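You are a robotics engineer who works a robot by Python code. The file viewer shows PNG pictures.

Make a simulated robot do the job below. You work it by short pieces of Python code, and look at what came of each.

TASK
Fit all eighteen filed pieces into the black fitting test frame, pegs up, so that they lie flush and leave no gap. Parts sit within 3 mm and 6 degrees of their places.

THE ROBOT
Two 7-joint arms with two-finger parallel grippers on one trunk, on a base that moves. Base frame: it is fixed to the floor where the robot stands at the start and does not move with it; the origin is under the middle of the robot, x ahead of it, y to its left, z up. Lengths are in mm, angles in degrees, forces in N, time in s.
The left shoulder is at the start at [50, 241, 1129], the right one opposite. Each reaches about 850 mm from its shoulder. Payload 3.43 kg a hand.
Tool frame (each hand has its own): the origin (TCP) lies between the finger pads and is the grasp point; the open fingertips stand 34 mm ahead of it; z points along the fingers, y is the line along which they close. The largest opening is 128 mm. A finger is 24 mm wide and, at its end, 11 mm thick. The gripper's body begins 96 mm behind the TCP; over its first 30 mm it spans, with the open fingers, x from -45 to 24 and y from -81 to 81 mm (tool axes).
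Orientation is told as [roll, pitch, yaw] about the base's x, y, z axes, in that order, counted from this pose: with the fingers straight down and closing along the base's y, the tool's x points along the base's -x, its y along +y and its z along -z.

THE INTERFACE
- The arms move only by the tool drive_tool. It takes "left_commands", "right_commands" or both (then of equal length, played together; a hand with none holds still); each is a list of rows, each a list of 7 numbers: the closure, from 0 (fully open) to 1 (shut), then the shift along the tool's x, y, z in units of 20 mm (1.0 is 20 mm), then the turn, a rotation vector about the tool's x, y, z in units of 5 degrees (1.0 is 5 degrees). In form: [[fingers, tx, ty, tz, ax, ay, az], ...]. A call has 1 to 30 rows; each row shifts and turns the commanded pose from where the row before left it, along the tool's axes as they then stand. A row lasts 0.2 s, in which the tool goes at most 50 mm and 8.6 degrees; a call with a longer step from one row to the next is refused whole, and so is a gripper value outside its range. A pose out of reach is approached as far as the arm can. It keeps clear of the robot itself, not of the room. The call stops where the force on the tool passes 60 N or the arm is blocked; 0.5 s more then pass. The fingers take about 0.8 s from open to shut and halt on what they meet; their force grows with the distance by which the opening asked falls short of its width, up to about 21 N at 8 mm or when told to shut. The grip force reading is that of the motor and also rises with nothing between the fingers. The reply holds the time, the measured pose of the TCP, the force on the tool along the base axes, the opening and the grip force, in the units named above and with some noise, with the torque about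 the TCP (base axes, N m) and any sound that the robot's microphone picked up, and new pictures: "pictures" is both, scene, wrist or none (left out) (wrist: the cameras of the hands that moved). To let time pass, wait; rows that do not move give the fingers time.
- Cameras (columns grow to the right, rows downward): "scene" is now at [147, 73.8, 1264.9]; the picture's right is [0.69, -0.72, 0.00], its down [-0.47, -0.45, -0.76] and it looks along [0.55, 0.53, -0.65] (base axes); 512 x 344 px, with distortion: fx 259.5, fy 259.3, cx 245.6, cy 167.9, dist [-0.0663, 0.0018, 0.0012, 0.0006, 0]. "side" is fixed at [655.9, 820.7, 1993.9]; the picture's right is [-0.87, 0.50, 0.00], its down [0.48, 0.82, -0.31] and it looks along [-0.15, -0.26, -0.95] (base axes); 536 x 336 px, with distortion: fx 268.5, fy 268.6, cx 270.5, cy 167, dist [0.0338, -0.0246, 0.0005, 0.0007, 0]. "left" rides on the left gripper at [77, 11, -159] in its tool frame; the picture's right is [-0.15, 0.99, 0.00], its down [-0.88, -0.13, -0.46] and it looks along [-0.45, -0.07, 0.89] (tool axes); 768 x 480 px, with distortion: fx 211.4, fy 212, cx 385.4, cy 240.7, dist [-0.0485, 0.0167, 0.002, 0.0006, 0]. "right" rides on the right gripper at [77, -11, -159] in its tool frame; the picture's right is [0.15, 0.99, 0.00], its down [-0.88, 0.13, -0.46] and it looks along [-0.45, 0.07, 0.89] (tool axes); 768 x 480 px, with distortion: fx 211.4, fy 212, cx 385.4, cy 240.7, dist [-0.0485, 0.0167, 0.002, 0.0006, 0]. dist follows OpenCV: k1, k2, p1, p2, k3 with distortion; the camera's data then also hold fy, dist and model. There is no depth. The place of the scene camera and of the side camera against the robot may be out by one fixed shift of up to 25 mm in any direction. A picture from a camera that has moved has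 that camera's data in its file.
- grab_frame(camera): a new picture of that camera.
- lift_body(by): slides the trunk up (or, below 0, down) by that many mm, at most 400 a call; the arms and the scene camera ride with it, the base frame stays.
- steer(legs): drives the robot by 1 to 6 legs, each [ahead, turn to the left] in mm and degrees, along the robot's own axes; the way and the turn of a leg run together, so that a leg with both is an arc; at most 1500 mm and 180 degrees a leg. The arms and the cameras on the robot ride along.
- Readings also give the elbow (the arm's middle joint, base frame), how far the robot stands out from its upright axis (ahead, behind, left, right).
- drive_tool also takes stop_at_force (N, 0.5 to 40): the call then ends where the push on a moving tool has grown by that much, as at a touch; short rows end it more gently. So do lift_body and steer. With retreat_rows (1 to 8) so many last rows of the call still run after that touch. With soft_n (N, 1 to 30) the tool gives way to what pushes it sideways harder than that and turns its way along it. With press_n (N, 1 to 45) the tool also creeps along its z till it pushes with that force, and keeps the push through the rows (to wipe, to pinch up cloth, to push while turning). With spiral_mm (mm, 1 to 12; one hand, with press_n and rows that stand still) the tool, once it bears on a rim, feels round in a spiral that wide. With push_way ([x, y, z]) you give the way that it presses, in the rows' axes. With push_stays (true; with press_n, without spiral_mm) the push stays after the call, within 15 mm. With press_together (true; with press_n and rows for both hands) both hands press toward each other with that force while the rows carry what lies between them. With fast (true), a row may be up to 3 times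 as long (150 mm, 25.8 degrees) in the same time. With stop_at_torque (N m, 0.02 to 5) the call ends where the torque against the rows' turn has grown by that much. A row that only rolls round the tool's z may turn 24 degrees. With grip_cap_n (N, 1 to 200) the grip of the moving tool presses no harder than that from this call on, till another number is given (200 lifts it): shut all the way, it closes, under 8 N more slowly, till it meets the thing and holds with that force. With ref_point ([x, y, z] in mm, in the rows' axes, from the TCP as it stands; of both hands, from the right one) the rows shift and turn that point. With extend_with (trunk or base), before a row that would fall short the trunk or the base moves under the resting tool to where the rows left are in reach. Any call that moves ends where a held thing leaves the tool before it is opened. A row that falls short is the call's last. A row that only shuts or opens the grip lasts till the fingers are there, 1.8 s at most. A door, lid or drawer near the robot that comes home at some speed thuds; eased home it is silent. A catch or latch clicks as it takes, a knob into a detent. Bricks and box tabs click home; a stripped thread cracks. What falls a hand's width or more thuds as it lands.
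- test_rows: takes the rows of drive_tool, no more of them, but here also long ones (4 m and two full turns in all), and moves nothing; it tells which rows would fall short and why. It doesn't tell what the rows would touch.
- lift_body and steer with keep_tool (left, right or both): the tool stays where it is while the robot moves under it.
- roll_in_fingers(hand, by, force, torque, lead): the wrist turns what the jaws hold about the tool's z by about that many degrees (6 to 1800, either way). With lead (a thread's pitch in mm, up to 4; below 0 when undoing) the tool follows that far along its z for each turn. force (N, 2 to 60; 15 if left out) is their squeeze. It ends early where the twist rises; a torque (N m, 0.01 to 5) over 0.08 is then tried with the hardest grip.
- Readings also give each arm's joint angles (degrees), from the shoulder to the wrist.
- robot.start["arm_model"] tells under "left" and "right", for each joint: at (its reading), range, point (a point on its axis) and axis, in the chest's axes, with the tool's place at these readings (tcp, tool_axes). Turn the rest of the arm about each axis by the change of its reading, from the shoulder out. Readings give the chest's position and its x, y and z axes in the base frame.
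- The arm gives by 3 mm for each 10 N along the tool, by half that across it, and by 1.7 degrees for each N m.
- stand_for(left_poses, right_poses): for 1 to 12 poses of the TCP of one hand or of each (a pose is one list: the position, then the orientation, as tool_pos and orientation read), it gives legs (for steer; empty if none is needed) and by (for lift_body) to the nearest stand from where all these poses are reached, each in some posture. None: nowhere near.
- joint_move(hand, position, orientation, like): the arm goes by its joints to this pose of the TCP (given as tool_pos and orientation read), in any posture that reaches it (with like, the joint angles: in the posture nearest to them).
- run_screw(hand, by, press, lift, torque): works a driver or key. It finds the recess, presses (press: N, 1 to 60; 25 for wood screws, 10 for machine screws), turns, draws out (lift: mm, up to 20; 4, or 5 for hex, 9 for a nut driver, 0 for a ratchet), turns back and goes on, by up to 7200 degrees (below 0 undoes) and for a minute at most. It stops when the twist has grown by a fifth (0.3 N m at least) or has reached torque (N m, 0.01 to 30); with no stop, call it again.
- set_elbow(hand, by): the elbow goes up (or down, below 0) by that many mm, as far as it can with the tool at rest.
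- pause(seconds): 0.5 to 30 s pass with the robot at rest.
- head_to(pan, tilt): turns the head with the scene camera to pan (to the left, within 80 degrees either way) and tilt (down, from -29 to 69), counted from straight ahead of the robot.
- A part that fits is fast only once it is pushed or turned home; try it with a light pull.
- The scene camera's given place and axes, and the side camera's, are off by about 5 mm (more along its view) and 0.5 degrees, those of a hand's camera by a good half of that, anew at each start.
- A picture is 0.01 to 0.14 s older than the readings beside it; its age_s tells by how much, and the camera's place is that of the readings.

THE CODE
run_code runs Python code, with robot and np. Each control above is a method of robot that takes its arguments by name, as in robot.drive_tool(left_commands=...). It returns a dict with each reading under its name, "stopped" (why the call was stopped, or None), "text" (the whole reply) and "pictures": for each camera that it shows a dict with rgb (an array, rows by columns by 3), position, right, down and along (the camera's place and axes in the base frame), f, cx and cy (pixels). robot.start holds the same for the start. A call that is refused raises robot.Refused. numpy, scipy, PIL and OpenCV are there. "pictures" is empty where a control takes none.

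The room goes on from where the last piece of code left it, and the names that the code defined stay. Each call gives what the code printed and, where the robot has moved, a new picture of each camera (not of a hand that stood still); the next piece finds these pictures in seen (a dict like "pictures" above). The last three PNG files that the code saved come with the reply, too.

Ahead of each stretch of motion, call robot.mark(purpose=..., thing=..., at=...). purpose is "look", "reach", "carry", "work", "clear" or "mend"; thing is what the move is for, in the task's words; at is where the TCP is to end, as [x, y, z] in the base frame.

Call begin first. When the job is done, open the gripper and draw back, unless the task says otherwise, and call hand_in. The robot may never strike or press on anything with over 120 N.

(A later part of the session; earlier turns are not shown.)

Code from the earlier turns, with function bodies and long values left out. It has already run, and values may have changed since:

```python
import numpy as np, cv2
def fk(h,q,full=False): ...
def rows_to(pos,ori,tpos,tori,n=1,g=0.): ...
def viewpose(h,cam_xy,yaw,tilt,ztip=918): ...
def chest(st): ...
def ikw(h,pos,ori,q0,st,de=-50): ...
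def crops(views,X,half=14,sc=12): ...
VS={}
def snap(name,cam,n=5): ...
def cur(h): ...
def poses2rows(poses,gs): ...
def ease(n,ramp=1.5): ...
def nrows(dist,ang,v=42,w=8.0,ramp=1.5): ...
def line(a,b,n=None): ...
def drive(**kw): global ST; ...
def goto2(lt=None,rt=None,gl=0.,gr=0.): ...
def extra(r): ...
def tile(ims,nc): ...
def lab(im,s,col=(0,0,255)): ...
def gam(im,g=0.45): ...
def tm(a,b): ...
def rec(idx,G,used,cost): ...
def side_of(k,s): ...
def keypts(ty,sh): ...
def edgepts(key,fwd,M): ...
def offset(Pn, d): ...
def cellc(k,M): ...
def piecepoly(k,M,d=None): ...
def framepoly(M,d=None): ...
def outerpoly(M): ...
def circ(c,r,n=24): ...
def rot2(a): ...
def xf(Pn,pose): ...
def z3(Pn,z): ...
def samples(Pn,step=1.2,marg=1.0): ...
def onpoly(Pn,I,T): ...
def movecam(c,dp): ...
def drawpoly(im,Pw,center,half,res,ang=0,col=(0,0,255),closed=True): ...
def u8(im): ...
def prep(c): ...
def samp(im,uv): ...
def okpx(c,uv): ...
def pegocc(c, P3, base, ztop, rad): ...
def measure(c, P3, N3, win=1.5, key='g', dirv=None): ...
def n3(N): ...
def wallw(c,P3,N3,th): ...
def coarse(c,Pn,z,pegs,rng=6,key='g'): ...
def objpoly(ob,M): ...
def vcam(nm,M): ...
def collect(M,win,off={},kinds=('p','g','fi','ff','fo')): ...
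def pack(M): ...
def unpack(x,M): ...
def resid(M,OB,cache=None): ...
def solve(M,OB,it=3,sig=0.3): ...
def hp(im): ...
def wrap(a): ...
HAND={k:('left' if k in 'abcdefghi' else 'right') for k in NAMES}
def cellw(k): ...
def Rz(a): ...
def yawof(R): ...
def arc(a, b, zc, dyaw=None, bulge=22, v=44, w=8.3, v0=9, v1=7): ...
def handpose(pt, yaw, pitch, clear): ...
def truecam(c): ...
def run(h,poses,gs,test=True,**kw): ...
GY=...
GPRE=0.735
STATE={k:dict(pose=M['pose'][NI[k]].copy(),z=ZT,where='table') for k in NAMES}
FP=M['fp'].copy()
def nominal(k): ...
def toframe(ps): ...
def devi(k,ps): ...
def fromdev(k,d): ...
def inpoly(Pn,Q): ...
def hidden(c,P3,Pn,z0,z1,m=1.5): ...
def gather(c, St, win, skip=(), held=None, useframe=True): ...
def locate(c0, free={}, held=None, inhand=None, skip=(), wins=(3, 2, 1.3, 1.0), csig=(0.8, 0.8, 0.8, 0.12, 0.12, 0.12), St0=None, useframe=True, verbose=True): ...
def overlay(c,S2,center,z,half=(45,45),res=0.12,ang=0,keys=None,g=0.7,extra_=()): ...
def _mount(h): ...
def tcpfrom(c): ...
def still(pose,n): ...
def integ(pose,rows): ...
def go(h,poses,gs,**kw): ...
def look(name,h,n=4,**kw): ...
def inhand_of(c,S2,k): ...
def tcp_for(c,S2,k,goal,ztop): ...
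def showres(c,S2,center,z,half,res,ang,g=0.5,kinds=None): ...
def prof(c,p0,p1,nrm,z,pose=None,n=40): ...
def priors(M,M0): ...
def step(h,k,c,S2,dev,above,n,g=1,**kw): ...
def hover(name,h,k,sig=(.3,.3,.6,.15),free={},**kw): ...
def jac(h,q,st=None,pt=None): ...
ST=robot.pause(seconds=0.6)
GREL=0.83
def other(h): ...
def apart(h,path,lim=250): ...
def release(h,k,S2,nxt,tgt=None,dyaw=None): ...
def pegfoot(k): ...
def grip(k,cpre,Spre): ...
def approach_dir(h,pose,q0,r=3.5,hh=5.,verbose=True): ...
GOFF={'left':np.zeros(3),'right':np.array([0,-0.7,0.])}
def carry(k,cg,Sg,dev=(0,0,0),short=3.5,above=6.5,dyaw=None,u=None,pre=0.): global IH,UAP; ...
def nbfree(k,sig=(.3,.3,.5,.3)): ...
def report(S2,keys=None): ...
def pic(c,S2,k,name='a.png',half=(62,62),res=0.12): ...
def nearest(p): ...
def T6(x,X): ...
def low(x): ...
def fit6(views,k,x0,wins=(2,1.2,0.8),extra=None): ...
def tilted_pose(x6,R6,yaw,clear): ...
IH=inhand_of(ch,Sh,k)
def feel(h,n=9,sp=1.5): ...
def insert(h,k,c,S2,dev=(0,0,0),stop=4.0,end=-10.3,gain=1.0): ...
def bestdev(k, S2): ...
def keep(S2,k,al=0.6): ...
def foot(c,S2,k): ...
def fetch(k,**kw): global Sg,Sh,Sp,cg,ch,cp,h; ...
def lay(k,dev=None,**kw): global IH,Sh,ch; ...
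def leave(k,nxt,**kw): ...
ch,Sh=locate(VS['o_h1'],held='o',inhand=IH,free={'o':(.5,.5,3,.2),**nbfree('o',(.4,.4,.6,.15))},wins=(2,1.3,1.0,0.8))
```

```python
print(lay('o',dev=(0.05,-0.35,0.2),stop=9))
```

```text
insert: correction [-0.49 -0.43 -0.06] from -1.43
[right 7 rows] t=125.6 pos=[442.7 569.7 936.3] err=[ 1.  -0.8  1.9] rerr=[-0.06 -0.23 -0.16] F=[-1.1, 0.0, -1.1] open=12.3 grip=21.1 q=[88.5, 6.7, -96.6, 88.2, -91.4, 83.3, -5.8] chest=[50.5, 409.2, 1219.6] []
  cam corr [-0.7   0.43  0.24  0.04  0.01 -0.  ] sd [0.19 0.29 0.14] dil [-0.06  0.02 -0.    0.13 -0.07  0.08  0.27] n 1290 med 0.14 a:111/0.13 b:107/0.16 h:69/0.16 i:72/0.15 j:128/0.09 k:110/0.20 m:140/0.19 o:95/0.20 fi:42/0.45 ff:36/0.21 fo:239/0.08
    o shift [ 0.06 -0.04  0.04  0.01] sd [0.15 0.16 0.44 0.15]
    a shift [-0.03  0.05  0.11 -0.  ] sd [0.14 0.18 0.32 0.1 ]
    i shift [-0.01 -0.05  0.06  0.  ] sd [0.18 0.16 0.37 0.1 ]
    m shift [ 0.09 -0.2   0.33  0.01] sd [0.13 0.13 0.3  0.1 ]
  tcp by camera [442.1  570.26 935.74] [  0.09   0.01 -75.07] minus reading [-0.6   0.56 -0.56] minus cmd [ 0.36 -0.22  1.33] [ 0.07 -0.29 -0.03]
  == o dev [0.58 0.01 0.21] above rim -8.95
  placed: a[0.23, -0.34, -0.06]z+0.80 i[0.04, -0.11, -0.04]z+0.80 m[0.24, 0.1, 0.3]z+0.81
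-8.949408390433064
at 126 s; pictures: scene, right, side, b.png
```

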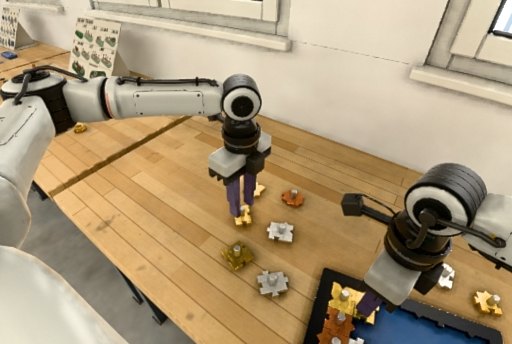

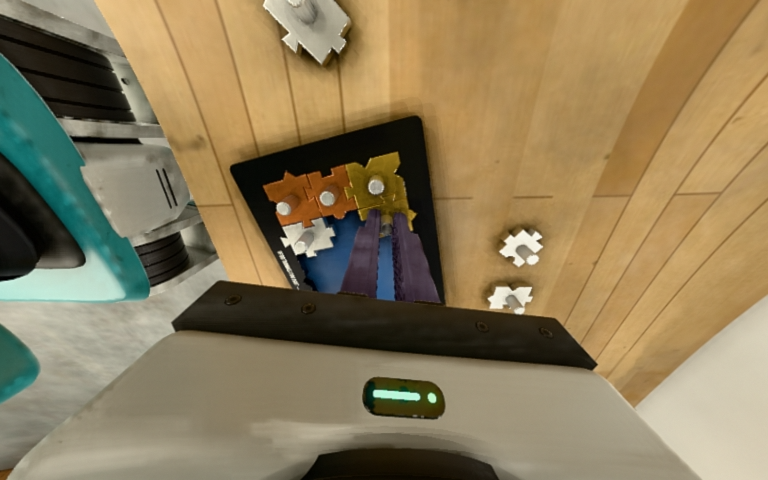

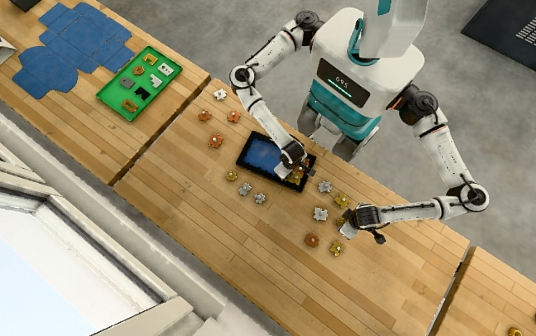

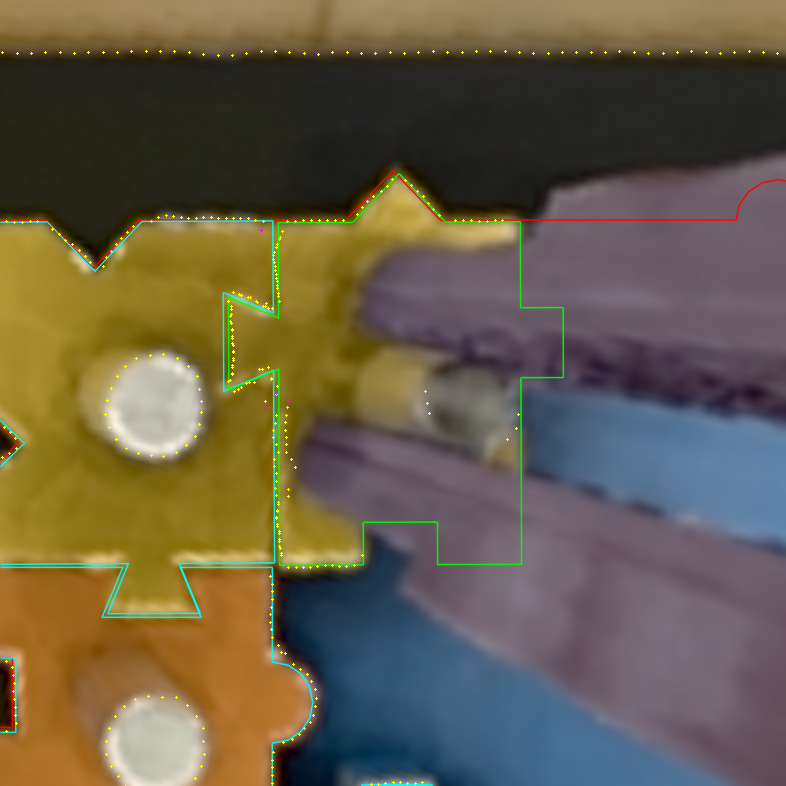

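```python
GY['j']=(-50,0)
leave('o','j')
fetch('j')
```

```text
[right 1 rows] t=126.5 pos=[443.2 569.6 936.3] err=[ 1.4 -0.8  1.6] rerr=[-0.08 -0.16 -0.15] F=[0.0, 0.1, 0.0] open=21.2 grip=0.0 q=[88.5, 6.8, -96.5, 88.1, -91.4, 83.3, -5.8] chest=[50.6, 409.1, 1219.6] []
[right 8 rows] t=128.6 pos=[598.5 594.1 948.9] err=[ 2.2 -1.9  1.6] rerr=[-0.01 -0.14 -0.2 ] F=[0.0, -0.3, 0.0] open=34.5 grip=0.1 q=[88.5, -5.3, -93.7, 41.1, -88.3, 86.5, -65.8] chest=[49.9, 409.3, 1211.4] []
  cam corr [-0.76 -0.78  1.55  0.14 -0.15 -0.06] sd [0.28 0.26 0.2 ] dil [ 0.31  0.21 -0.09  0.13] n 1291 med 0.22 a:95/0.36 h:13/0.36 i:41/0.36 j:113/0.11 k:78/0.15 m:81/0.20 o:101/0.29 fi:344/0.21 ff:176/0.13 fo:110/0.20
    j shift [-0.12  0.25  0.23 -0.  ] sd [0.2  0.2  0.46 0.01]
  tcp by camera [596.42 594.48 948.78] [  0.27   0.16 -50.25] minus reading [-2.08  0.38 -0.12] minus cmd [ 0.08 -1.48  1.5 ] [ 0.3  -0.1  -0.25]
  peg foot in tool axes [ 1.3   0.68 57.51]
[right 5 rows] t=130.4 pos=[596.6 594.4 928.2] err=[ 0.9 -1.4  0.2] rerr=[-0.47  0.26 -0.05] F=[0.1, 0.5, 0.7] open=12.3 grip=21.2 q=[86.5, -6.7, -94.5, 38.5, -89.0, 85.2, -66.9] chest=[49.9, 409.3, 1211.4] []
  cam corr [-2.01 -1.25  0.37  0.21  0.09  0.04] sd [0.28 0.24 0.21] dil [ 0.38  0.4  -0.22  0.12] n 1049 med 0.25 a:95/0.51 h:7/0.50 i:34/0.41 j:73/0.12 k:57/0.12 m:54/0.27 o:99/0.42 fi:304/0.24 ff:161/0.14 fo:75/0.21
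    j shift [ 0.26 -0.03  0.05  0.  ] sd [0.24 0.29 0.84 0.01]
  tcp by camera [596.24 595.59 927.47] [ -0.36   0.11 -50.23] minus reading [-0.36  1.19 -0.73] minus cmd [ 0.65 -1.2   0.61] [ 0.07  0.27 -0.16]
  peg foot in tool axes [ 0.24  0.79 36.18]
  approach [0.17 0.98] frame axes [-0.69  0.72] q [ 91.  10. -95. 100. -90.  84. 109.] dq [-0.49 -0.63 -0.39 -0.9  -0.47 -0.4 ] margin [35.3  2.3 25.2  2.3 17.9 37.2] dz [-0.09 -0.01 -0.09 -0.01 -0.1  -0.09]
[right 21 rows] t=135.0 pos=[411.7 544.3 951.4] err=[3.8 0.3 0.3] rerr=[-0.07 -0.09  0.05] F=[-0.4, -0.3, -1.4] open=12.3 grip=21.0 q=[91.8, 10.9, -96.3, 100.0, -89.6, 83.6, 108.4] chest=[50.1, 409.3, 1211.4] []
  cam corr [-0.36 -0.18  0.92 -0.09 -0.04  0.04] sd [0.2  0.2  0.07] dil [-0.07 -0.13 -0.15  0.04  0.   -0.08  0.01  0.03  0.15] n 2057 med 0.18 b:157/0.21 c:92/0.18 d:171/0.18 f:102/0.41 h:10/0.10 i:32/0.07 j:70/0.16 m:76/0.09 o:80/0.20 fi:494/0.47 ff:293/0.13 fo:365/0.07
    j shift [-0.14  0.02  0.1   0.01] sd [0.22 0.23 0.82 0.2 ]
    a shift [0. 0. 0. 0.] sd [0.4  0.4  0.6  0.15]
    h shift [ 0.09  0.08  0.02 -0.01] sd [0.34 0.36 0.58 0.15]
    i shift [-0.   -0.01 -0.04 -0.  ] sd [0.31 0.25 0.49 0.15]
    m shift [-0.12  0.1  -0.14  0.01] sd [0.18 0.25 0.35 0.15]
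    o shift [ 0.19 -0.03  0.31 -0.  ] sd [0.2  0.19 0.41 0.15]
  tcp by camera [411.18 544.86 950.06] [ -0.26   0.16 178.11] minus reading [-0.52  0.56 -1.34] minus cmd [ 3.24  0.86 -1.09] [-0.11 -0.05  0.16]
  == j dev [2.92 1.2  0.26] above rim 4.92
  placed: a[0.26, -0.34, -0.1]z+0.80 h[-0.26, -0.1, 0.1]z+0.79 i[0.03, -0.1, -0.09]z+0.80 m[0.0, 0.08, 0.03]z+0.81 o[0.71, 0.14, 0.52]z+0.80
  peg foot in tool axes [ 0.1   0.77 36.17]
  aim [ 0.3  -0.08  0.  ]
at 135 s; pictures: scene, right, side, a.png
```

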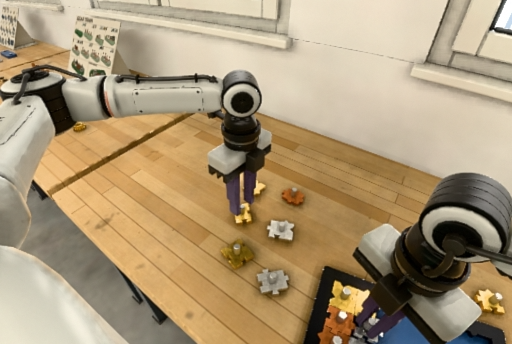

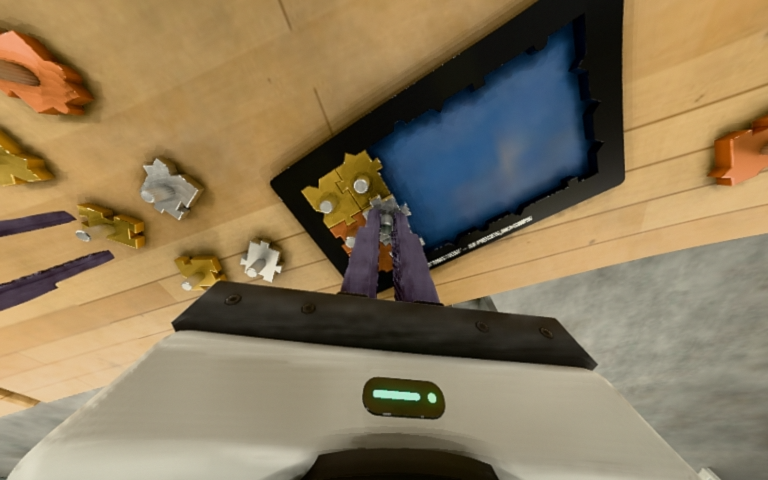

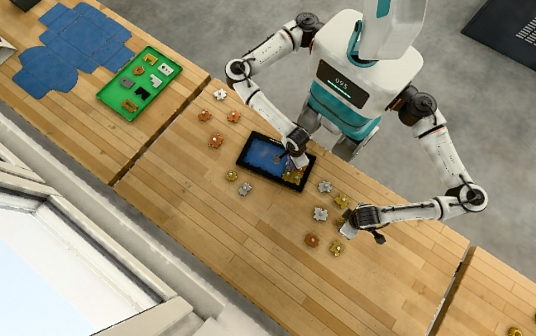

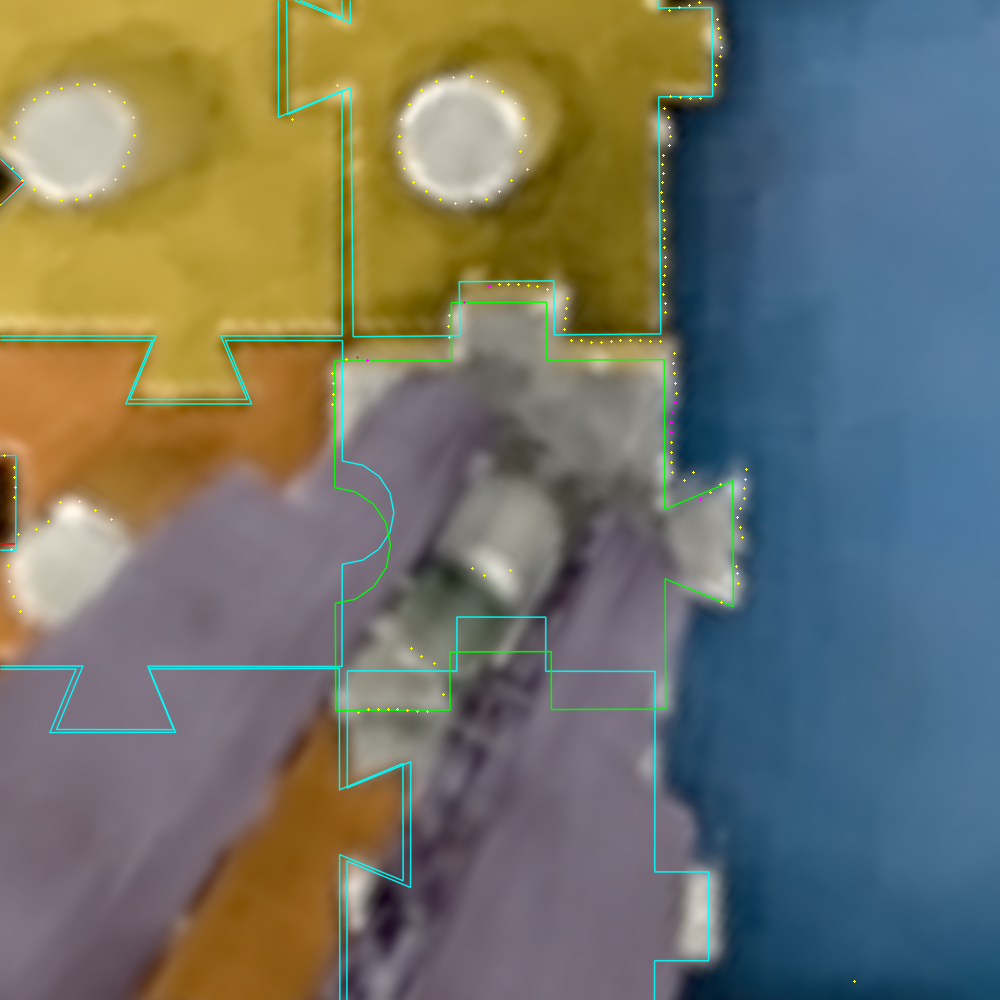

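```python
def seat(k):
    hh=lay(k,stop=7)
    if -7.8<hh<-0.3:
        F=np.array(ST[HAND[k]+'_wrist_force'][:2])@rot2(FP[2]); d=devi(k,Sh[k]['pose']); b=bestdev(k,Sh)
        adj=np.clip(0.1*F,-0.35,0.35) if np.linalg.norm(F)>1.5 else np.zeros(2)
        print(' side force (frame axes)',F.round(1))
        hh=lay(k,dev=np.r_[b[:2]+adj,0.4*d[2]],stop=11)
    print('height',hh); return hh
seat('j')
```

```text
insert: correction [-2.62 -1.28 -0.26] from 4.92
[right 12 rows] t=137.8 pos=[407.6 544.2 936.8] err=[-1. -2.  2.] rerr=[ 0.14 -0.05 -0.16] F=[0.1, 0.9, -0.9] open=12.3 grip=21.3 q=[90.4, 10.5, -97.5, 100.0, -91.2, 82.2, 109.5] chest=[50.0, 409.4, 1211.4] []
  cam corr [-0.52  0.51 -0.8  -0.07  0.07 -0.04] sd [0.21 0.18 0.07] dil [-0.1  -0.24 -0.17  0.06 -0.06 -0.1   0.06  0.02  0.09] n 1946 med 0.18 a:20/0.37 b:136/0.28 c:54/0.45 d:170/0.14 f:61/0.30 h:9/0.13 i:33/0.05 j:68/0.28 m:73/0.09 o:107/0.24 fi:483/0.35 ff:294/0.12 fo:340/0.08
    j shift [ 0.08 -0.12 -0.14 -0.01] sd [0.19 0.19 0.57 0.15]
    a shift [ 0.04 -0.02  0.08 -0.  ] sd [0.27 0.27 0.49 0.1 ]
    h shift [ 0.07  0.04  0.02 -0.01] sd [0.27 0.28 0.49 0.1 ]
    i shift [ 0.02  0.08 -0.08  0.  ] sd [0.25 0.21 0.43 0.1 ]
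    m shift [-0.03 -0.03 -0.12  0.  ] sd [0.14 0.22 0.29 0.1 ]
    o shift [-0.07  0.08 -0.13  0.  ] sd [0.14 0.15 0.31 0.1 ]
  tcp by camera [408.44 546.33 935.14] [ -0.39   0.22 177.65] minus reading [ 0.84  2.13 -1.66] minus cmd [ 2.27  0.73 -0.51] [ 0.05 -0.1  -0.09]
  == j dev [ 0.21 -0.08 -0.35] above rim -10.0
  placed: a[0.3, -0.32, -0.02]z+0.80 h[-0.25, -0.07, 0.11]z+0.79 i[-0.02, -0.03, -0.16]z+0.80 m[0.07, 0.06, -0.03]z+0.80 o[0.55, 0.08, 0.27]z+0.80
height -10.004081527184098
at 138 s; pictures: scene, right, side, b.png
```

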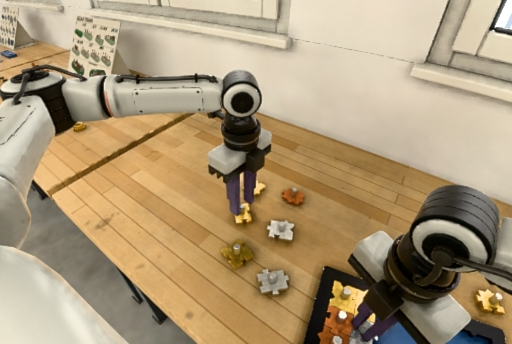

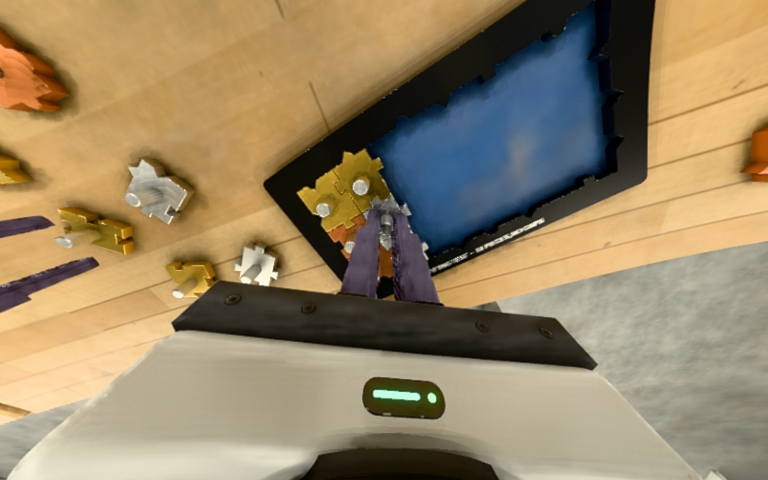

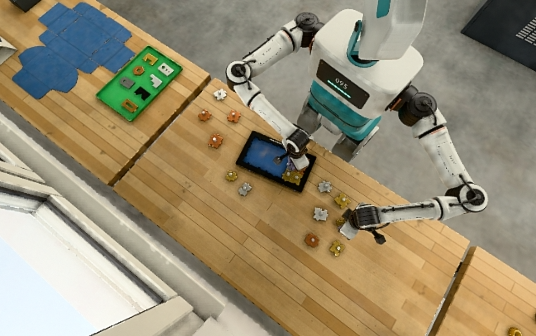

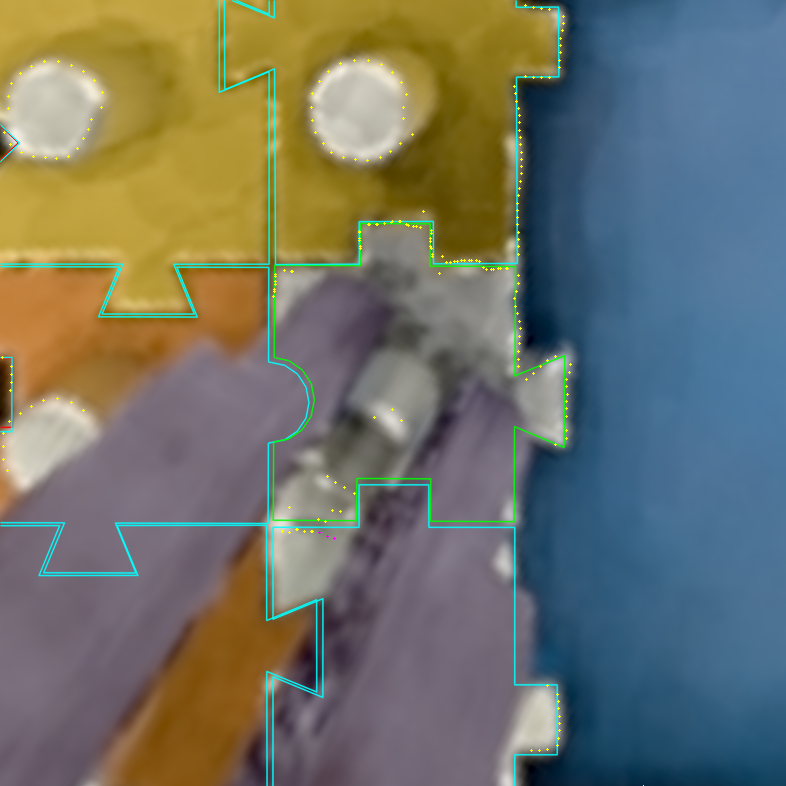

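```python
GY['n']=(-170,0)
leave('j','n')
fetch('n')
```

```text
[right 1 rows] t=138.5 pos=[407.7 544.  936.8] err=[ 1.  -1.8  1.3] rerr=[ 0.05  0.04 -0.01] F=[-0.1, 0.5, -0.5] open=22.1 grip=0.0 q=[90.4, 10.6, -97.5, 100.0, -91.2, 82.2, 109.5] chest=[50.0, 409.3, 1211.4] []
[right 13 rows] t=141.5 pos=[644.9 272.7 950.3] err=[ 0.6 -0.1  3. ] rerr=[-0.2  -0.03 -0.1 ] F=[0.1, 0.4, -0.4] open=33.9 grip=0.1 q=[90.6, 49.0, -95.8, 83.3, -89.0, 84.8, 41.9] chest=[49.7, 409.7, 1213.5] []
  cam corr [-0.41  1.73  0.62 -0.09 -0.   -0.02] sd [0.32 0.28 0.18] dil [0.09 0.04 0.03 0.08] n 1005 med 0.2 k:151/0.15 l:146/0.28 n:140/0.10 p:6/0.70 q:148/0.32 fi:221/0.25 ff:16/0.34 fo:81/0.12
    n shift [ 0.   -0.16  0.21  0.  ] sd [0.17 0.18 0.36 0.01]
  tcp by camera [645.82 274.18 949.64] [   0.13    0.01 -170.09] minus reading [ 0.92  1.48 -0.66] minus cmd [1.47 1.43 2.35] [-0.13 -0.03 -0.09]
  peg foot in tool axes [-1.72  1.17 58.36]
[right 5 rows] t=143.3 pos=[643.9 271.  926.2] err=[-0.3 -2.3 -1.8] rerr=[-0.18 -0.13 -0.01] F=[0.1, 0.6, 1.0] open=12.5 grip=20.9 q=[88.7, 49.0, -97.5, 83.4, -90.0, 81.4, 42.1] chest=[50.3, 410.2, 1215.9] []
  cam corr [ 0.65  1.16  0.68 -0.09 -0.01 -0.02] sd [0.3  0.24 0.16] dil [ 0.11 -0.04 -0.01  0.13] n 898 med 0.21 k:151/0.17 l:143/0.23 n:130/0.19 q:148/0.31 fi:168/0.19 ff:11/0.26 fo:64/0.14
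    n shift [ 0.18  0.27 -0.41  0.  ] sd [0.2  0.19 0.52 0.01]
  tcp by camera [644.15 273.53 926.39] [   0.17    0.09 -170.  ] minus reading [0.25 2.53 0.19] minus cmd [1.03 1.28 0.18] [-0.25 -0.14  0.02]
  peg foot in tool axes [ 0.2   0.62 35.11]
  approach [0.34 0.94] frame axes [-0.56  0.83] q [ 93.  14. -99.  92. -87.  81.  -6.] dq [-0.52 -0.66 -0.3  -1.   -0.37 -0.39] margin [17.9  2.4 12.6  2.4  9.8 16.7] dz [-0.09 -0.01 -0.07 -0.02 -0.09 -0.09]
[right 17 rows] t=147.1 pos=[466.1 531.5 950.9] err=[-1.  -0.9  0.8] rerr=[-0.16 -0.16 -0.15] F=[-0.3, 0.3, -2.5] open=12.5 grip=20.8 q=[90.4, 14.6, -94.2, 93.5, -90.2, 85.9, -5.7] chest=[50.9, 409.8, 1208.3] []
  cam corr [-0.98 -0.29  1.01 -0.02 -0.02  0.08] sd [0.26 0.3  0.17] dil [0.03 0.2  0.04 0.29 0.09 0.03 0.02] n 1418 med 0.15 a:89/0.11 h:69/0.16 i:38/0.15 j:45/0.09 k:132/0.13 l:68/0.14 m:82/0.08 n:129/0.13 o:70/0.16 fi:139/0.35 ff:84/0.15 fo:299/0.09
    n shift [0.16 0.1  0.14 0.01] sd [0.14 0.17 0.44 0.2 ]
    j shift [ 0.01 -0.14 -0.18  0.01] sd [0.23 0.27 0.46 0.15]
    m shift [ 0.07 -0.06  0.11 -0.  ] sd [0.13 0.18 0.25 0.15]
    o shift [-0.06  0.48 -0.2  -0.01] sd [0.23 0.15 0.35 0.15]
  tcp by camera [465.38 531.13 950.06] [  0.35   0.09 -77.78] minus reading [-0.72 -0.37 -0.84] minus cmd [-1.67 -1.3  -0.02] [ 0.04 -0.18 -0.13]
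  == n dev [ 1.52 -3.91  0.02] above rim 6.0
  placed: j[0.33, -0.16, -0.53]z+0.81 m[0.16, 0.1, 0.12]z+0.80 o[0.17, 0.32, 0.12]z+0.79
  peg foot in tool axes [ 0.26  0.79 35.1 ]
  aim [0.07 0.13 0.  ]
at 147 s; pictures: scene, right, side, a.png
```

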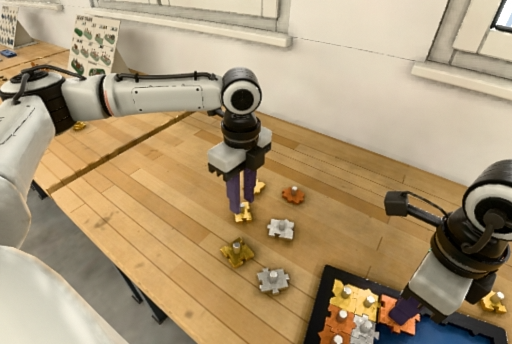

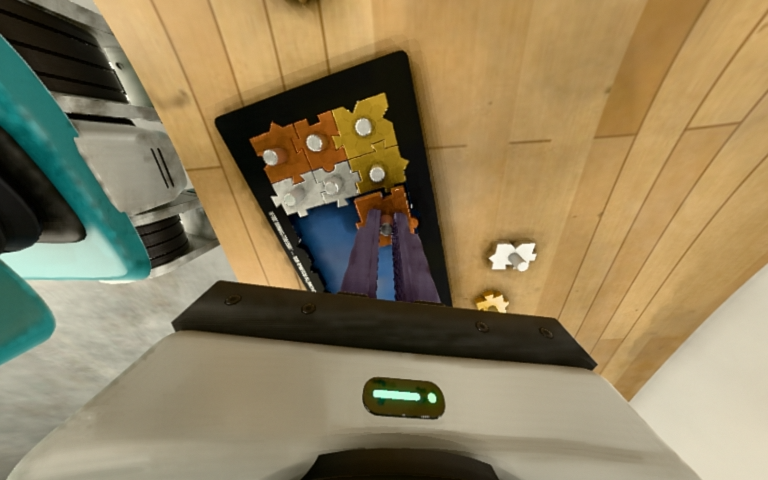

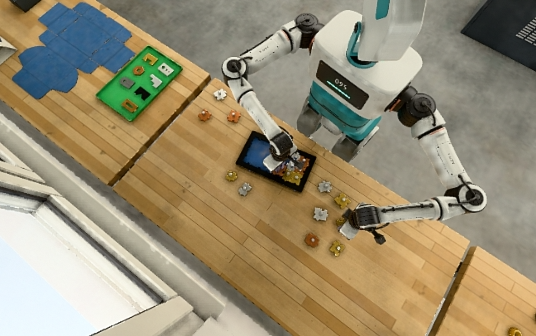

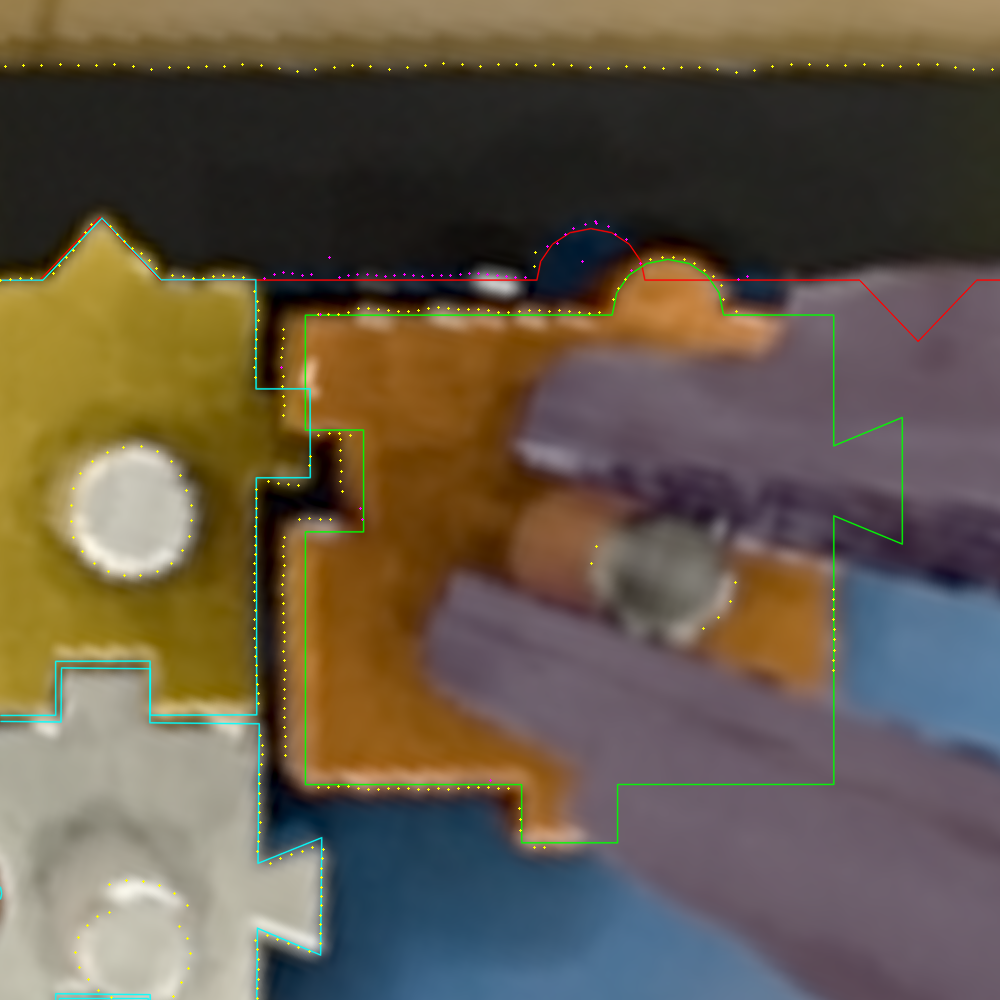

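```python
seat('n')
```

```text
insert: correction [-1.45  4.04 -0.02] from 6.0
STOPPED stopped in row 9 (right hand): the force on the tool changed by as much as was asked; the commanded pose now lies on the row's line, as far along as the tool got
[right 12 rows] t=149.4 pos=[469.  535.5 943.4] err=[1.2 0.8 9.6] rerr=[-0.2   0.01 -0.  ] F=[-0.2, 0.1, -2.0] open=12.5 grip=20.8 q=[89.7, 13.8, -94.6, 92.1, -90.7, 85.4, -6.2] chest=[50.8, 409.6, 1208.2] ["stopped in row 9 (right hand): the force on the tool changed by as much as was asked; the commanded pose now lies on the row's line, as far along as the tool got"]
  cam corr [-0.89  0.39  0.21  0.04 -0.05 -0.02] sd [0.25 0.29 0.16] dil [ 0.02  0.07  0.02  0.24 -0.01  0.03  0.08] n 1270 med 0.15 a:88/0.13 h:67/0.13 i:38/0.17 j:44/0.14 k:132/0.12 l:41/0.17 m:82/0.13 n:129/0.17 o:29/0.15 fi:86/0.43 ff:77/0.12 fo:289/0.09
    n shift [ 0.1  -0.01 -0.25  0.02] sd [0.13 0.15 0.38 0.15]
    j shift [-0.16  0.03  0.04  0.  ] sd [0.22 0.21 0.42 0.1 ]
    m shift [ 0.05 -0.02 -0.02 -0.  ] sd [0.12 0.17 0.26 0.1 ]
    o shift [ 0.05  0.1   0.02 -0.  ] sd [0.22 0.22 0.42 0.1 ]
  tcp by camera [467.51 535.13 942.61] [  0.29   0.12 -77.83] minus reading [-1.49 -0.37 -0.79] minus cmd [-1.48 -0.53  8.85] [ 0.04 -0.06 -0.13]
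  == n dev [-0.41  0.21 -0.28] above rim -1.43
  placed: j[0.16, -0.24, -0.42]z+0.80 m[0.16, 0.12, 0.06]z+0.80 o[0.29, 0.32, 0.22]z+0.80
 side force (frame axes) [-0.2 -0.1]
 insert: correction [ 0.53 -0.09  0.17] from -1.43
[right 7 rows] t=151.0 pos=[468.  534.2 935.1] err=[ 0.2 -0.5  1.4] rerr=[-0.45  0.09  0.36] F=[-1.9, -3.5, -1.9] open=12.5 grip=20.9 q=[89.0, 13.5, -95.2, 91.6, -91.3, 84.9, -6.9] chest=[50.7, 409.4, 1208.3] []
  cam corr [-0.38  0.57  0.78  0.11  0.03  0.08] sd [0.23 0.29 0.16] dil [ 0.06  0.04  0.04  0.25 -0.03  0.03  0.11] n 1315 med 0.16 a:86/0.14 h:67/0.13 i:38/0.14 j:45/0.10 k:132/0.15 l:9/0.60 m:82/0.11 n:129/0.20 o:80/0.43 fi:125/0.25 ff:72/0.16 fo:282/0.10
    n shift [-0.09  0.02 -0.26  0.  ] sd [0.14 0.16 0.41 0.15]
    j shift [-0.15  0.04 -0.02  0.  ] sd [0.2  0.21 0.4  0.1 ]
    m shift [0.   0.02 0.1  0.  ] sd [0.12 0.17 0.25 0.1 ]
    o shift [-0.    0.29  0.13 -0.  ] sd [0.21 0.19 0.4  0.1 ]
  tcp by camera [467.59 535.33 934.73] [  0.16  -0.16 -77.3 ] minus reading [-0.41  1.13 -0.37] minus cmd [-0.16  0.68  0.98] [-0.3   0.07  0.36]
  == n dev [-0.48  0.2  -0.01] above rim -9.32
  placed: j[0.09, -0.29, -0.46]z+0.80 m[0.13, 0.12, 0.17]z+0.80 o[0.08, 0.45, 0.35]z+0.80
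height -9.315534740447447
at 151 s; pictures: scene, right, side, b.png
```

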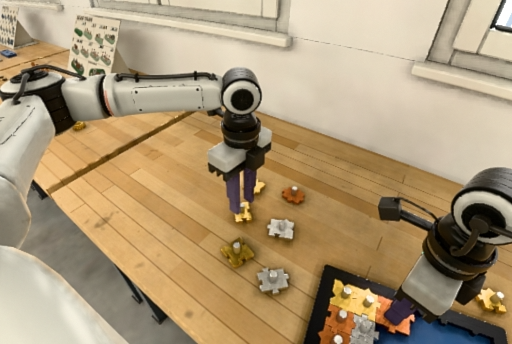

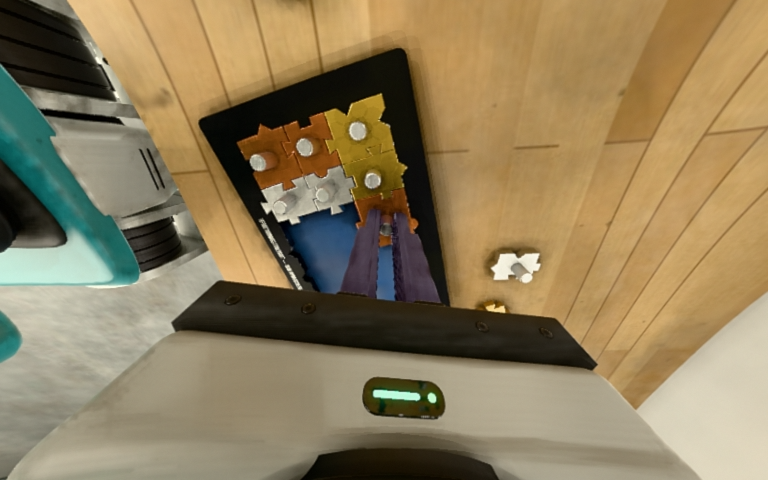

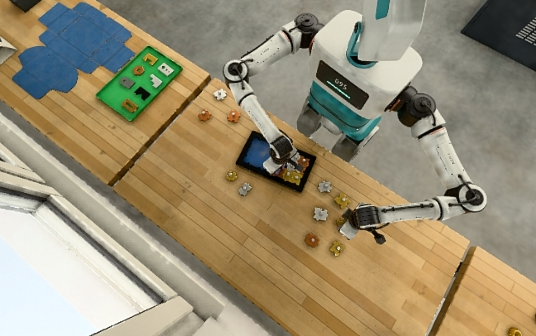

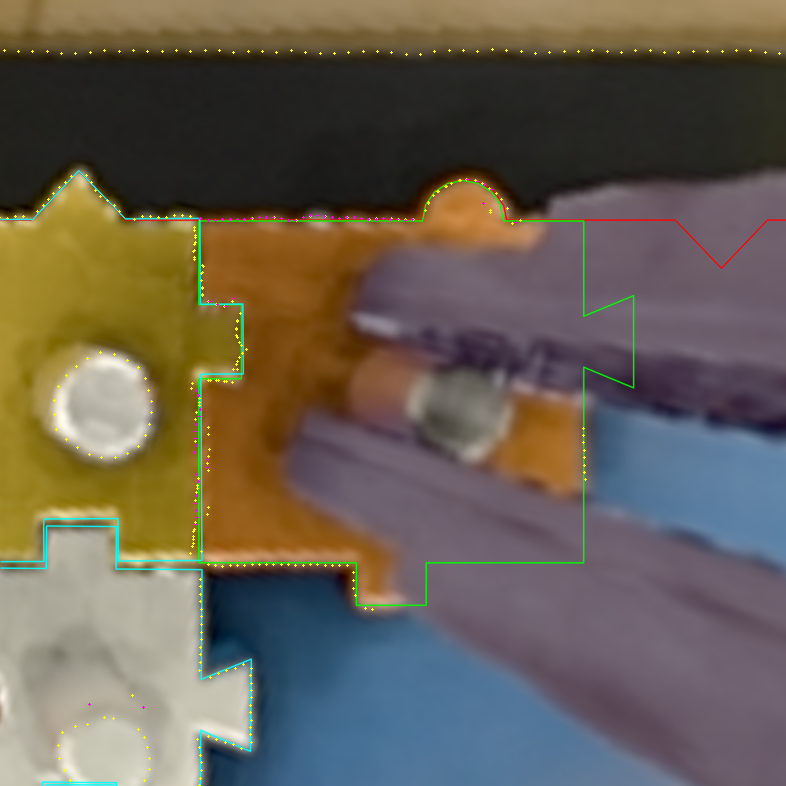

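```python
import re
src=''.join(open(f'lib{i}.py').read() for i in ['']+list(range(2,16)))
def showdef(n):
    ms=list(re.finditer(r'^def '+n+r'\(.*?(?=^\S|\Z)',src,re.S|re.M))
    if ms: 
        m=ms[-1]; 
        # expand
        i=m.start(); j=re.search(r'\n(?=\S)',src[i:]); print(src[i:i+(j.start() if j else 3000)])
    else: print('no',n, n in globals())
for n in ['go','run','look','hover','locate','arc','handpose','tcpfrom','pic','seat','tcp_for','poses2rows','devi','fromdev','pegfoot']: showdef(n)
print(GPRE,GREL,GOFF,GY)
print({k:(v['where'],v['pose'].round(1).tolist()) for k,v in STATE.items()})
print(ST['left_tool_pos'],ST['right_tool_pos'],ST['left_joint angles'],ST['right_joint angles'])
```

```text
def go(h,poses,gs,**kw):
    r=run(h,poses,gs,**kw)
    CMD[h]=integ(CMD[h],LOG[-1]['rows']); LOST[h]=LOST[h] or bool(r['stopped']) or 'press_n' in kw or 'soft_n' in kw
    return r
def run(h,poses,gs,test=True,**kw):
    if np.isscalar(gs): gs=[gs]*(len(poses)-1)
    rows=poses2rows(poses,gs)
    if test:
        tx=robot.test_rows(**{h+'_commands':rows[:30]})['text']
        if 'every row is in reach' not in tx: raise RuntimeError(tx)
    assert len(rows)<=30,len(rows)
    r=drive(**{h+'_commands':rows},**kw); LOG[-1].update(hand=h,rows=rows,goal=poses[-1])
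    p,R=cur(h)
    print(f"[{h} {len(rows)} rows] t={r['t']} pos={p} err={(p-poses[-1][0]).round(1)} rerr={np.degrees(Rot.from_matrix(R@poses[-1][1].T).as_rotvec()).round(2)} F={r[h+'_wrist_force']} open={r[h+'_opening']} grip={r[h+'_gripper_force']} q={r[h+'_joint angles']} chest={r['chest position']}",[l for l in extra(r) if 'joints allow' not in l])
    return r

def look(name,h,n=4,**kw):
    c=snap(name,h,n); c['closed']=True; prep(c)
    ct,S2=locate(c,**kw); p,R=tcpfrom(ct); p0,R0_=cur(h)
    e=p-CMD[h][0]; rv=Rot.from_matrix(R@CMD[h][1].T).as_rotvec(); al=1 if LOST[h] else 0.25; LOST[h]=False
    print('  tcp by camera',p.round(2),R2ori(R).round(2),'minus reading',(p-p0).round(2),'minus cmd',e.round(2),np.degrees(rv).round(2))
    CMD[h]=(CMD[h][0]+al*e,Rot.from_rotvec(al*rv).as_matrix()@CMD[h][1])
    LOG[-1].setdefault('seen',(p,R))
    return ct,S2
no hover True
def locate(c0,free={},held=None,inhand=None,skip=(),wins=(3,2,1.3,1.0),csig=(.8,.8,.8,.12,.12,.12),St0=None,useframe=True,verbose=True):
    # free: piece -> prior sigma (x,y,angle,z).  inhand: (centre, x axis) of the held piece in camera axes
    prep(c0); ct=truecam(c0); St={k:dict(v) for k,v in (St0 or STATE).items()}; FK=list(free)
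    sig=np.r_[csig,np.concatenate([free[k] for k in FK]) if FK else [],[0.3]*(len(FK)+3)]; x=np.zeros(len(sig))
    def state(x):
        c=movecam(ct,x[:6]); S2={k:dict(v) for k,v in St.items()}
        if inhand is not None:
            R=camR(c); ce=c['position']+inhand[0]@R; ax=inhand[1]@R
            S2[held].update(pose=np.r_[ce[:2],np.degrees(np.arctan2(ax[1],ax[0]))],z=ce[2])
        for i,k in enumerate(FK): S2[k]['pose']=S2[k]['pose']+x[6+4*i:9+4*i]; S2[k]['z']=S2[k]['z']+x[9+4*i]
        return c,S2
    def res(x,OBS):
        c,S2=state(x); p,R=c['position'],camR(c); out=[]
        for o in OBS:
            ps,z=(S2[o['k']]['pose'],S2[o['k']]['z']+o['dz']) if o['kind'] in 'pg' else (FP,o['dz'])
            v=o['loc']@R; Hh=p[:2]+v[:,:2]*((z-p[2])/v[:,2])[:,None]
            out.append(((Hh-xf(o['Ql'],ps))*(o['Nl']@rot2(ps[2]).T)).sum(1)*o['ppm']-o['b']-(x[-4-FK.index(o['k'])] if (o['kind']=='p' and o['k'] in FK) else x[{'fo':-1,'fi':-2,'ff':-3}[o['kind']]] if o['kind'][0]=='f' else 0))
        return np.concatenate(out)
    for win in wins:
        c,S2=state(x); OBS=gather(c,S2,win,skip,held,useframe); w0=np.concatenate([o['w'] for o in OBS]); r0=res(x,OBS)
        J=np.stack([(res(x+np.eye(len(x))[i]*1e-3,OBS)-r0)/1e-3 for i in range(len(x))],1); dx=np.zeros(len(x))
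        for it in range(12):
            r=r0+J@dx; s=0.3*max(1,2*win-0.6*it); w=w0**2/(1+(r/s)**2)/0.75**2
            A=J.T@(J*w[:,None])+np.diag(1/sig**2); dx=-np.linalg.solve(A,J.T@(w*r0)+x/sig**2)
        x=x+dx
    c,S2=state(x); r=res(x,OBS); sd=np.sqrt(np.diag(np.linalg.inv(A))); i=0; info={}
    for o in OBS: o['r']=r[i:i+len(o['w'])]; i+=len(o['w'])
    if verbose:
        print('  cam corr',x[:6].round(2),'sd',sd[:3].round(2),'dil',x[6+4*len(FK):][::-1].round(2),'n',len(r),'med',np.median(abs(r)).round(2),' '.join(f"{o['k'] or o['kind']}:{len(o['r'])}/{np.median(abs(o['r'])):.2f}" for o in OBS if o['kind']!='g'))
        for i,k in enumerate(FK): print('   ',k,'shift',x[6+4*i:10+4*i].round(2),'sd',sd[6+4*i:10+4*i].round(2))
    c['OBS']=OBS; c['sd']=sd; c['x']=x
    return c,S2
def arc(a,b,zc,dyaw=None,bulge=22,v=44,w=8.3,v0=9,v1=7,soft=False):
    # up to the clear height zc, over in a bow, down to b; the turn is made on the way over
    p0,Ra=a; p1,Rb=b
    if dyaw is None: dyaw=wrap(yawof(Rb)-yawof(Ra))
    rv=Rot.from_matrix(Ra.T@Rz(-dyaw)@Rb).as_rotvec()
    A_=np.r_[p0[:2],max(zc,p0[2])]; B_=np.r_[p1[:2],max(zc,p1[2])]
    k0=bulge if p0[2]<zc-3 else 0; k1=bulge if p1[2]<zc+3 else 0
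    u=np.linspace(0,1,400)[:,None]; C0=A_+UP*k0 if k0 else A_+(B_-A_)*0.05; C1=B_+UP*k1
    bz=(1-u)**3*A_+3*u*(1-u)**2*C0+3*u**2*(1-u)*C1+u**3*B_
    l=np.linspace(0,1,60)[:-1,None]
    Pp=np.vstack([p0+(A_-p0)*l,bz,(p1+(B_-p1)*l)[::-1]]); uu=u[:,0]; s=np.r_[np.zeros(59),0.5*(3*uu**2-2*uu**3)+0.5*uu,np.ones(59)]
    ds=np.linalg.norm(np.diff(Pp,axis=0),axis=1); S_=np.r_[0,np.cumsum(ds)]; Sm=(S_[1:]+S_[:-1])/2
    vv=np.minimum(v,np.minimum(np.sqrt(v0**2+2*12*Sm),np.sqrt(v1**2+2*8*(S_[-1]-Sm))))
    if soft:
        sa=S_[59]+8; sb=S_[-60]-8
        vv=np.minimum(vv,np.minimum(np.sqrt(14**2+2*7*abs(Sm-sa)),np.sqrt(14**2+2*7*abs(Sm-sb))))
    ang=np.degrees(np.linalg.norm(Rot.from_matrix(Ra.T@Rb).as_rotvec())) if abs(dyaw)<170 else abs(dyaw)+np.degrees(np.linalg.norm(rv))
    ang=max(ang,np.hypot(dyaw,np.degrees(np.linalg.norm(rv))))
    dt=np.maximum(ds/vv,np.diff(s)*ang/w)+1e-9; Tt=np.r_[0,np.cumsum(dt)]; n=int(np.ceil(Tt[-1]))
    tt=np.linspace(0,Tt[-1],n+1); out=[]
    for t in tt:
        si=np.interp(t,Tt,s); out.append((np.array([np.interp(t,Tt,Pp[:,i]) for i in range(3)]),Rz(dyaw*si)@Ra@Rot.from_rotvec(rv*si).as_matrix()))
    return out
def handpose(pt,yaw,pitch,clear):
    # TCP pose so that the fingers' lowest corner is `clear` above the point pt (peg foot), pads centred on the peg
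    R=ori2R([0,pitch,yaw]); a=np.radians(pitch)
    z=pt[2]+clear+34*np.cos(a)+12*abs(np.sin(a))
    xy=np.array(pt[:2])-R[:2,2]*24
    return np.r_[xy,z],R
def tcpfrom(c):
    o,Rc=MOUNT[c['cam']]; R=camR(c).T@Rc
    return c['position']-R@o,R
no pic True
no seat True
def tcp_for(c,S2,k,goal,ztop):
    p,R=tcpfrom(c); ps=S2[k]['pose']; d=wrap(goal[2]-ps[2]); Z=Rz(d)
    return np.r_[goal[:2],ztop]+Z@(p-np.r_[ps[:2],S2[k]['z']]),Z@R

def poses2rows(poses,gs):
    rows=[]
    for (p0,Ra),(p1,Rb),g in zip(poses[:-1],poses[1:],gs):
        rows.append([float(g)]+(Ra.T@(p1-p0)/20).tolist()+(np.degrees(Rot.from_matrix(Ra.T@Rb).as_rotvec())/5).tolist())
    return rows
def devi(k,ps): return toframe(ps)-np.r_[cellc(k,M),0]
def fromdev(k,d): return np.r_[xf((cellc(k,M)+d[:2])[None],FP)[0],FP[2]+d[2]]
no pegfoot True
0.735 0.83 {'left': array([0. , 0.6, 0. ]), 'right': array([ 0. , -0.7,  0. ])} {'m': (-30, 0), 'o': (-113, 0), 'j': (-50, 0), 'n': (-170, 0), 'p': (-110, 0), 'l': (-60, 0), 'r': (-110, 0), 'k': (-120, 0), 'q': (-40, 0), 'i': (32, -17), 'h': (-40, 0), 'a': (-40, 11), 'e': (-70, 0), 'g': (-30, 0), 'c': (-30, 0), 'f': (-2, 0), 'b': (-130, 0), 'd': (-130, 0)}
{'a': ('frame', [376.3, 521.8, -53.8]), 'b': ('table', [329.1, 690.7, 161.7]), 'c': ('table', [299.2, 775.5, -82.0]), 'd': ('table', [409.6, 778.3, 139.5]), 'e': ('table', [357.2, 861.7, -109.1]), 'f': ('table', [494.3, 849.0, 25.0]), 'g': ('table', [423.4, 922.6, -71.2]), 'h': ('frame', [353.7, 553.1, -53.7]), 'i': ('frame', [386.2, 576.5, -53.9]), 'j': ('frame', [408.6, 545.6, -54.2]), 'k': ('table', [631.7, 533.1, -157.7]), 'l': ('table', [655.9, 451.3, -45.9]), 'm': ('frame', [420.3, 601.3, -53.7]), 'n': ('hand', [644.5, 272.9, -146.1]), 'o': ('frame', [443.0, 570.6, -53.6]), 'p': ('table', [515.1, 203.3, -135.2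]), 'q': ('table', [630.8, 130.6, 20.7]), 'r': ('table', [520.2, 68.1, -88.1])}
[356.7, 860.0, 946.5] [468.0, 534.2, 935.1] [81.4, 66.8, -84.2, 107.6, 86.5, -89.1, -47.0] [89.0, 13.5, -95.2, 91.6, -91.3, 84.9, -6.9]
at 151 s; pictures: none, as the robot has not moved
```

```python
leave('n','p')
fetch('p')
```

```text
[right 1 rows] t=152.0 pos=[468.8 536.2 936. ] err=[1.1 1.4 2. ] rerr=[ 0.08 -0.13  0.27] F=[0.2, -0.4, 0.0] open=21.5 grip=0.0 q=[89.0, 13.8, -95.2, 92.0, -91.7, 84.4, -6.7] chest=[50.8, 409.7, 1208.3] []
[right 12 rows] t=154.8 pos=[516.2 203.3 948.1] err=[1.1 0.  0.8] rerr=[-0.03 -0.09  0.4 ] F=[-0.1, 0.4, -0.4] open=33.4 grip=0.1 q=[91.0, 74.0, -95.8, 118.4, -92.2, 85.5, -8.2] chest=[50.2, 409.5, 1207.7] []
  cam corr [-0.8   0.02  1.56 -0.02  0.03 -0.01] sd [0.39 0.43 0.24] dil [ 0.1   0.06  0.   -0.07] n 502 med 0.22 p:140/0.26 q:154/0.21 r:27/0.26 fi:89/0.34 fo:44/0.05
    p shift [ 0.83  0.41  0.96 -0.  ] sd [0.21 0.24 0.42 0.01]
  tcp by camera [516.37 203.85 947.51] [   0.14    0.06 -109.74] minus reading [ 0.17  0.55 -0.59] minus cmd [1.23 0.55 0.23] [ 0.01 -0.16  0.26]
  peg foot in tool axes [-0.32 -0.47 56.23]
[right 5 rows] t=156.6 pos=[516.7 201.6 929.4] err=[ 1.4 -2.3  1.4] rerr=[ 0.16  0.15 -0.16] F=[-1.0, -0.2, -0.5] open=12.4 grip=20.5 q=[88.7, 73.7, -96.8, 117.7, -93.8, 83.1, -8.4] chest=[50.0, 409.4, 1207.7] []
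  cam corr [-1.01 -0.04  0.63 -0.02  0.06  0.03] sd [0.39 0.42 0.23] dil [ 0.06  0.    0.   -0.14] n 428 med 0.27 p:133/0.29 q:153/0.31 fi:70/0.31 fo:38/0.04
    p shift [ 0.93 -0.18 -0.93 -0.  ] sd [0.22 0.28 0.56 0.01]
  tcp by camera [515.74 203.52 928.8 ] [  -0.3     0.06 -109.79] minus reading [-0.96  1.92 -0.6 ] minus cmd [ 1.38 -0.02  0.99] [0.16 0.15 0.14]
  peg foot in tool axes [ 0.37  1.29 37.51]
  approach [0.17 0.98] frame axes [-0.69  0.72] q [ 94.  20. -98. 112. -89.  83. -43.] dq [-0.52 -0.66 -0.4  -0.79 -0.58 -0.39] margin [27.4  2.3 16.8  2.2 17.7 33.3] dz [-0.1  -0.01 -0.09 -0.01 -0.13 -0.08]
[right 16 rows] t=160.1 pos=[402.9 483.8 951. ] err=[ 1.1  0.7 -1.5] rerr=[0.16 0.3  0.22] F=[-0.2, -0.5, -1.3] open=12.4 grip=21.4 q=[90.8, 21.5, -94.0, 112.4, -90.3, 86.3, -43.3] chest=[49.3, 410.0, 1206.0] []
  cam corr [ 0.35 -0.3   1.49 -0.15 -0.03  0.01] sd [0.29 0.15 0.22] dil [-0.05 -0.19  0.02  0.05  0.05 -0.03  0.01 -0.06] n 1587 med 0.14 a:80/0.14 b:157/0.17 d:173/0.13 h:80/0.12 i:38/0.13 j:45/0.11 m:70/0.11 n:113/0.06 o:30/0.17 p:134/0.15 fi:117/0.43 ff:21/0.45 fo:301/0.08
    p shift [ 0.63 -0.67  0.32  0.06] sd [0.17 0.16 0.41 0.2 ]
    a shift [-0.11  0.11  0.39 -0.  ] sd [0.17 0.21 0.36 0.15]
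    h shift [-0.02 -0.18 -0.02 -0.01] sd [0.2  0.15 0.33 0.15]
    j shift [ 0.09 -0.06  0.23  0.  ] sd [0.28 0.21 0.48 0.15]
    n shift [-0.06 -0.1  -0.19 -0.01] sd [0.21 0.17 0.31 0.15]
  tcp by camera [402.76 483.36 954.06] [ -0.4    0.27 -28.14] minus reading [-0.14 -0.44  3.06] minus cmd [0.97 0.22 1.57] [0.01 0.23 0.28]
  == p dev [ 2.94 -0.9   0.6 ] above rim 7.64
  placed: a[0.13, -0.36, 0.34]z+0.80 h[-0.12, -0.23, 0.08]z+0.79 j[0.24, -0.21, -0.21]z+0.80 n[-0.43, 0.1, -0.2]z+0.79
  peg foot in tool axes [-0.51  0.99 37.45]
  aim [ 0.05 -0.14  0.  ]
at 160 s; pictures: scene, right, side, a.png
```

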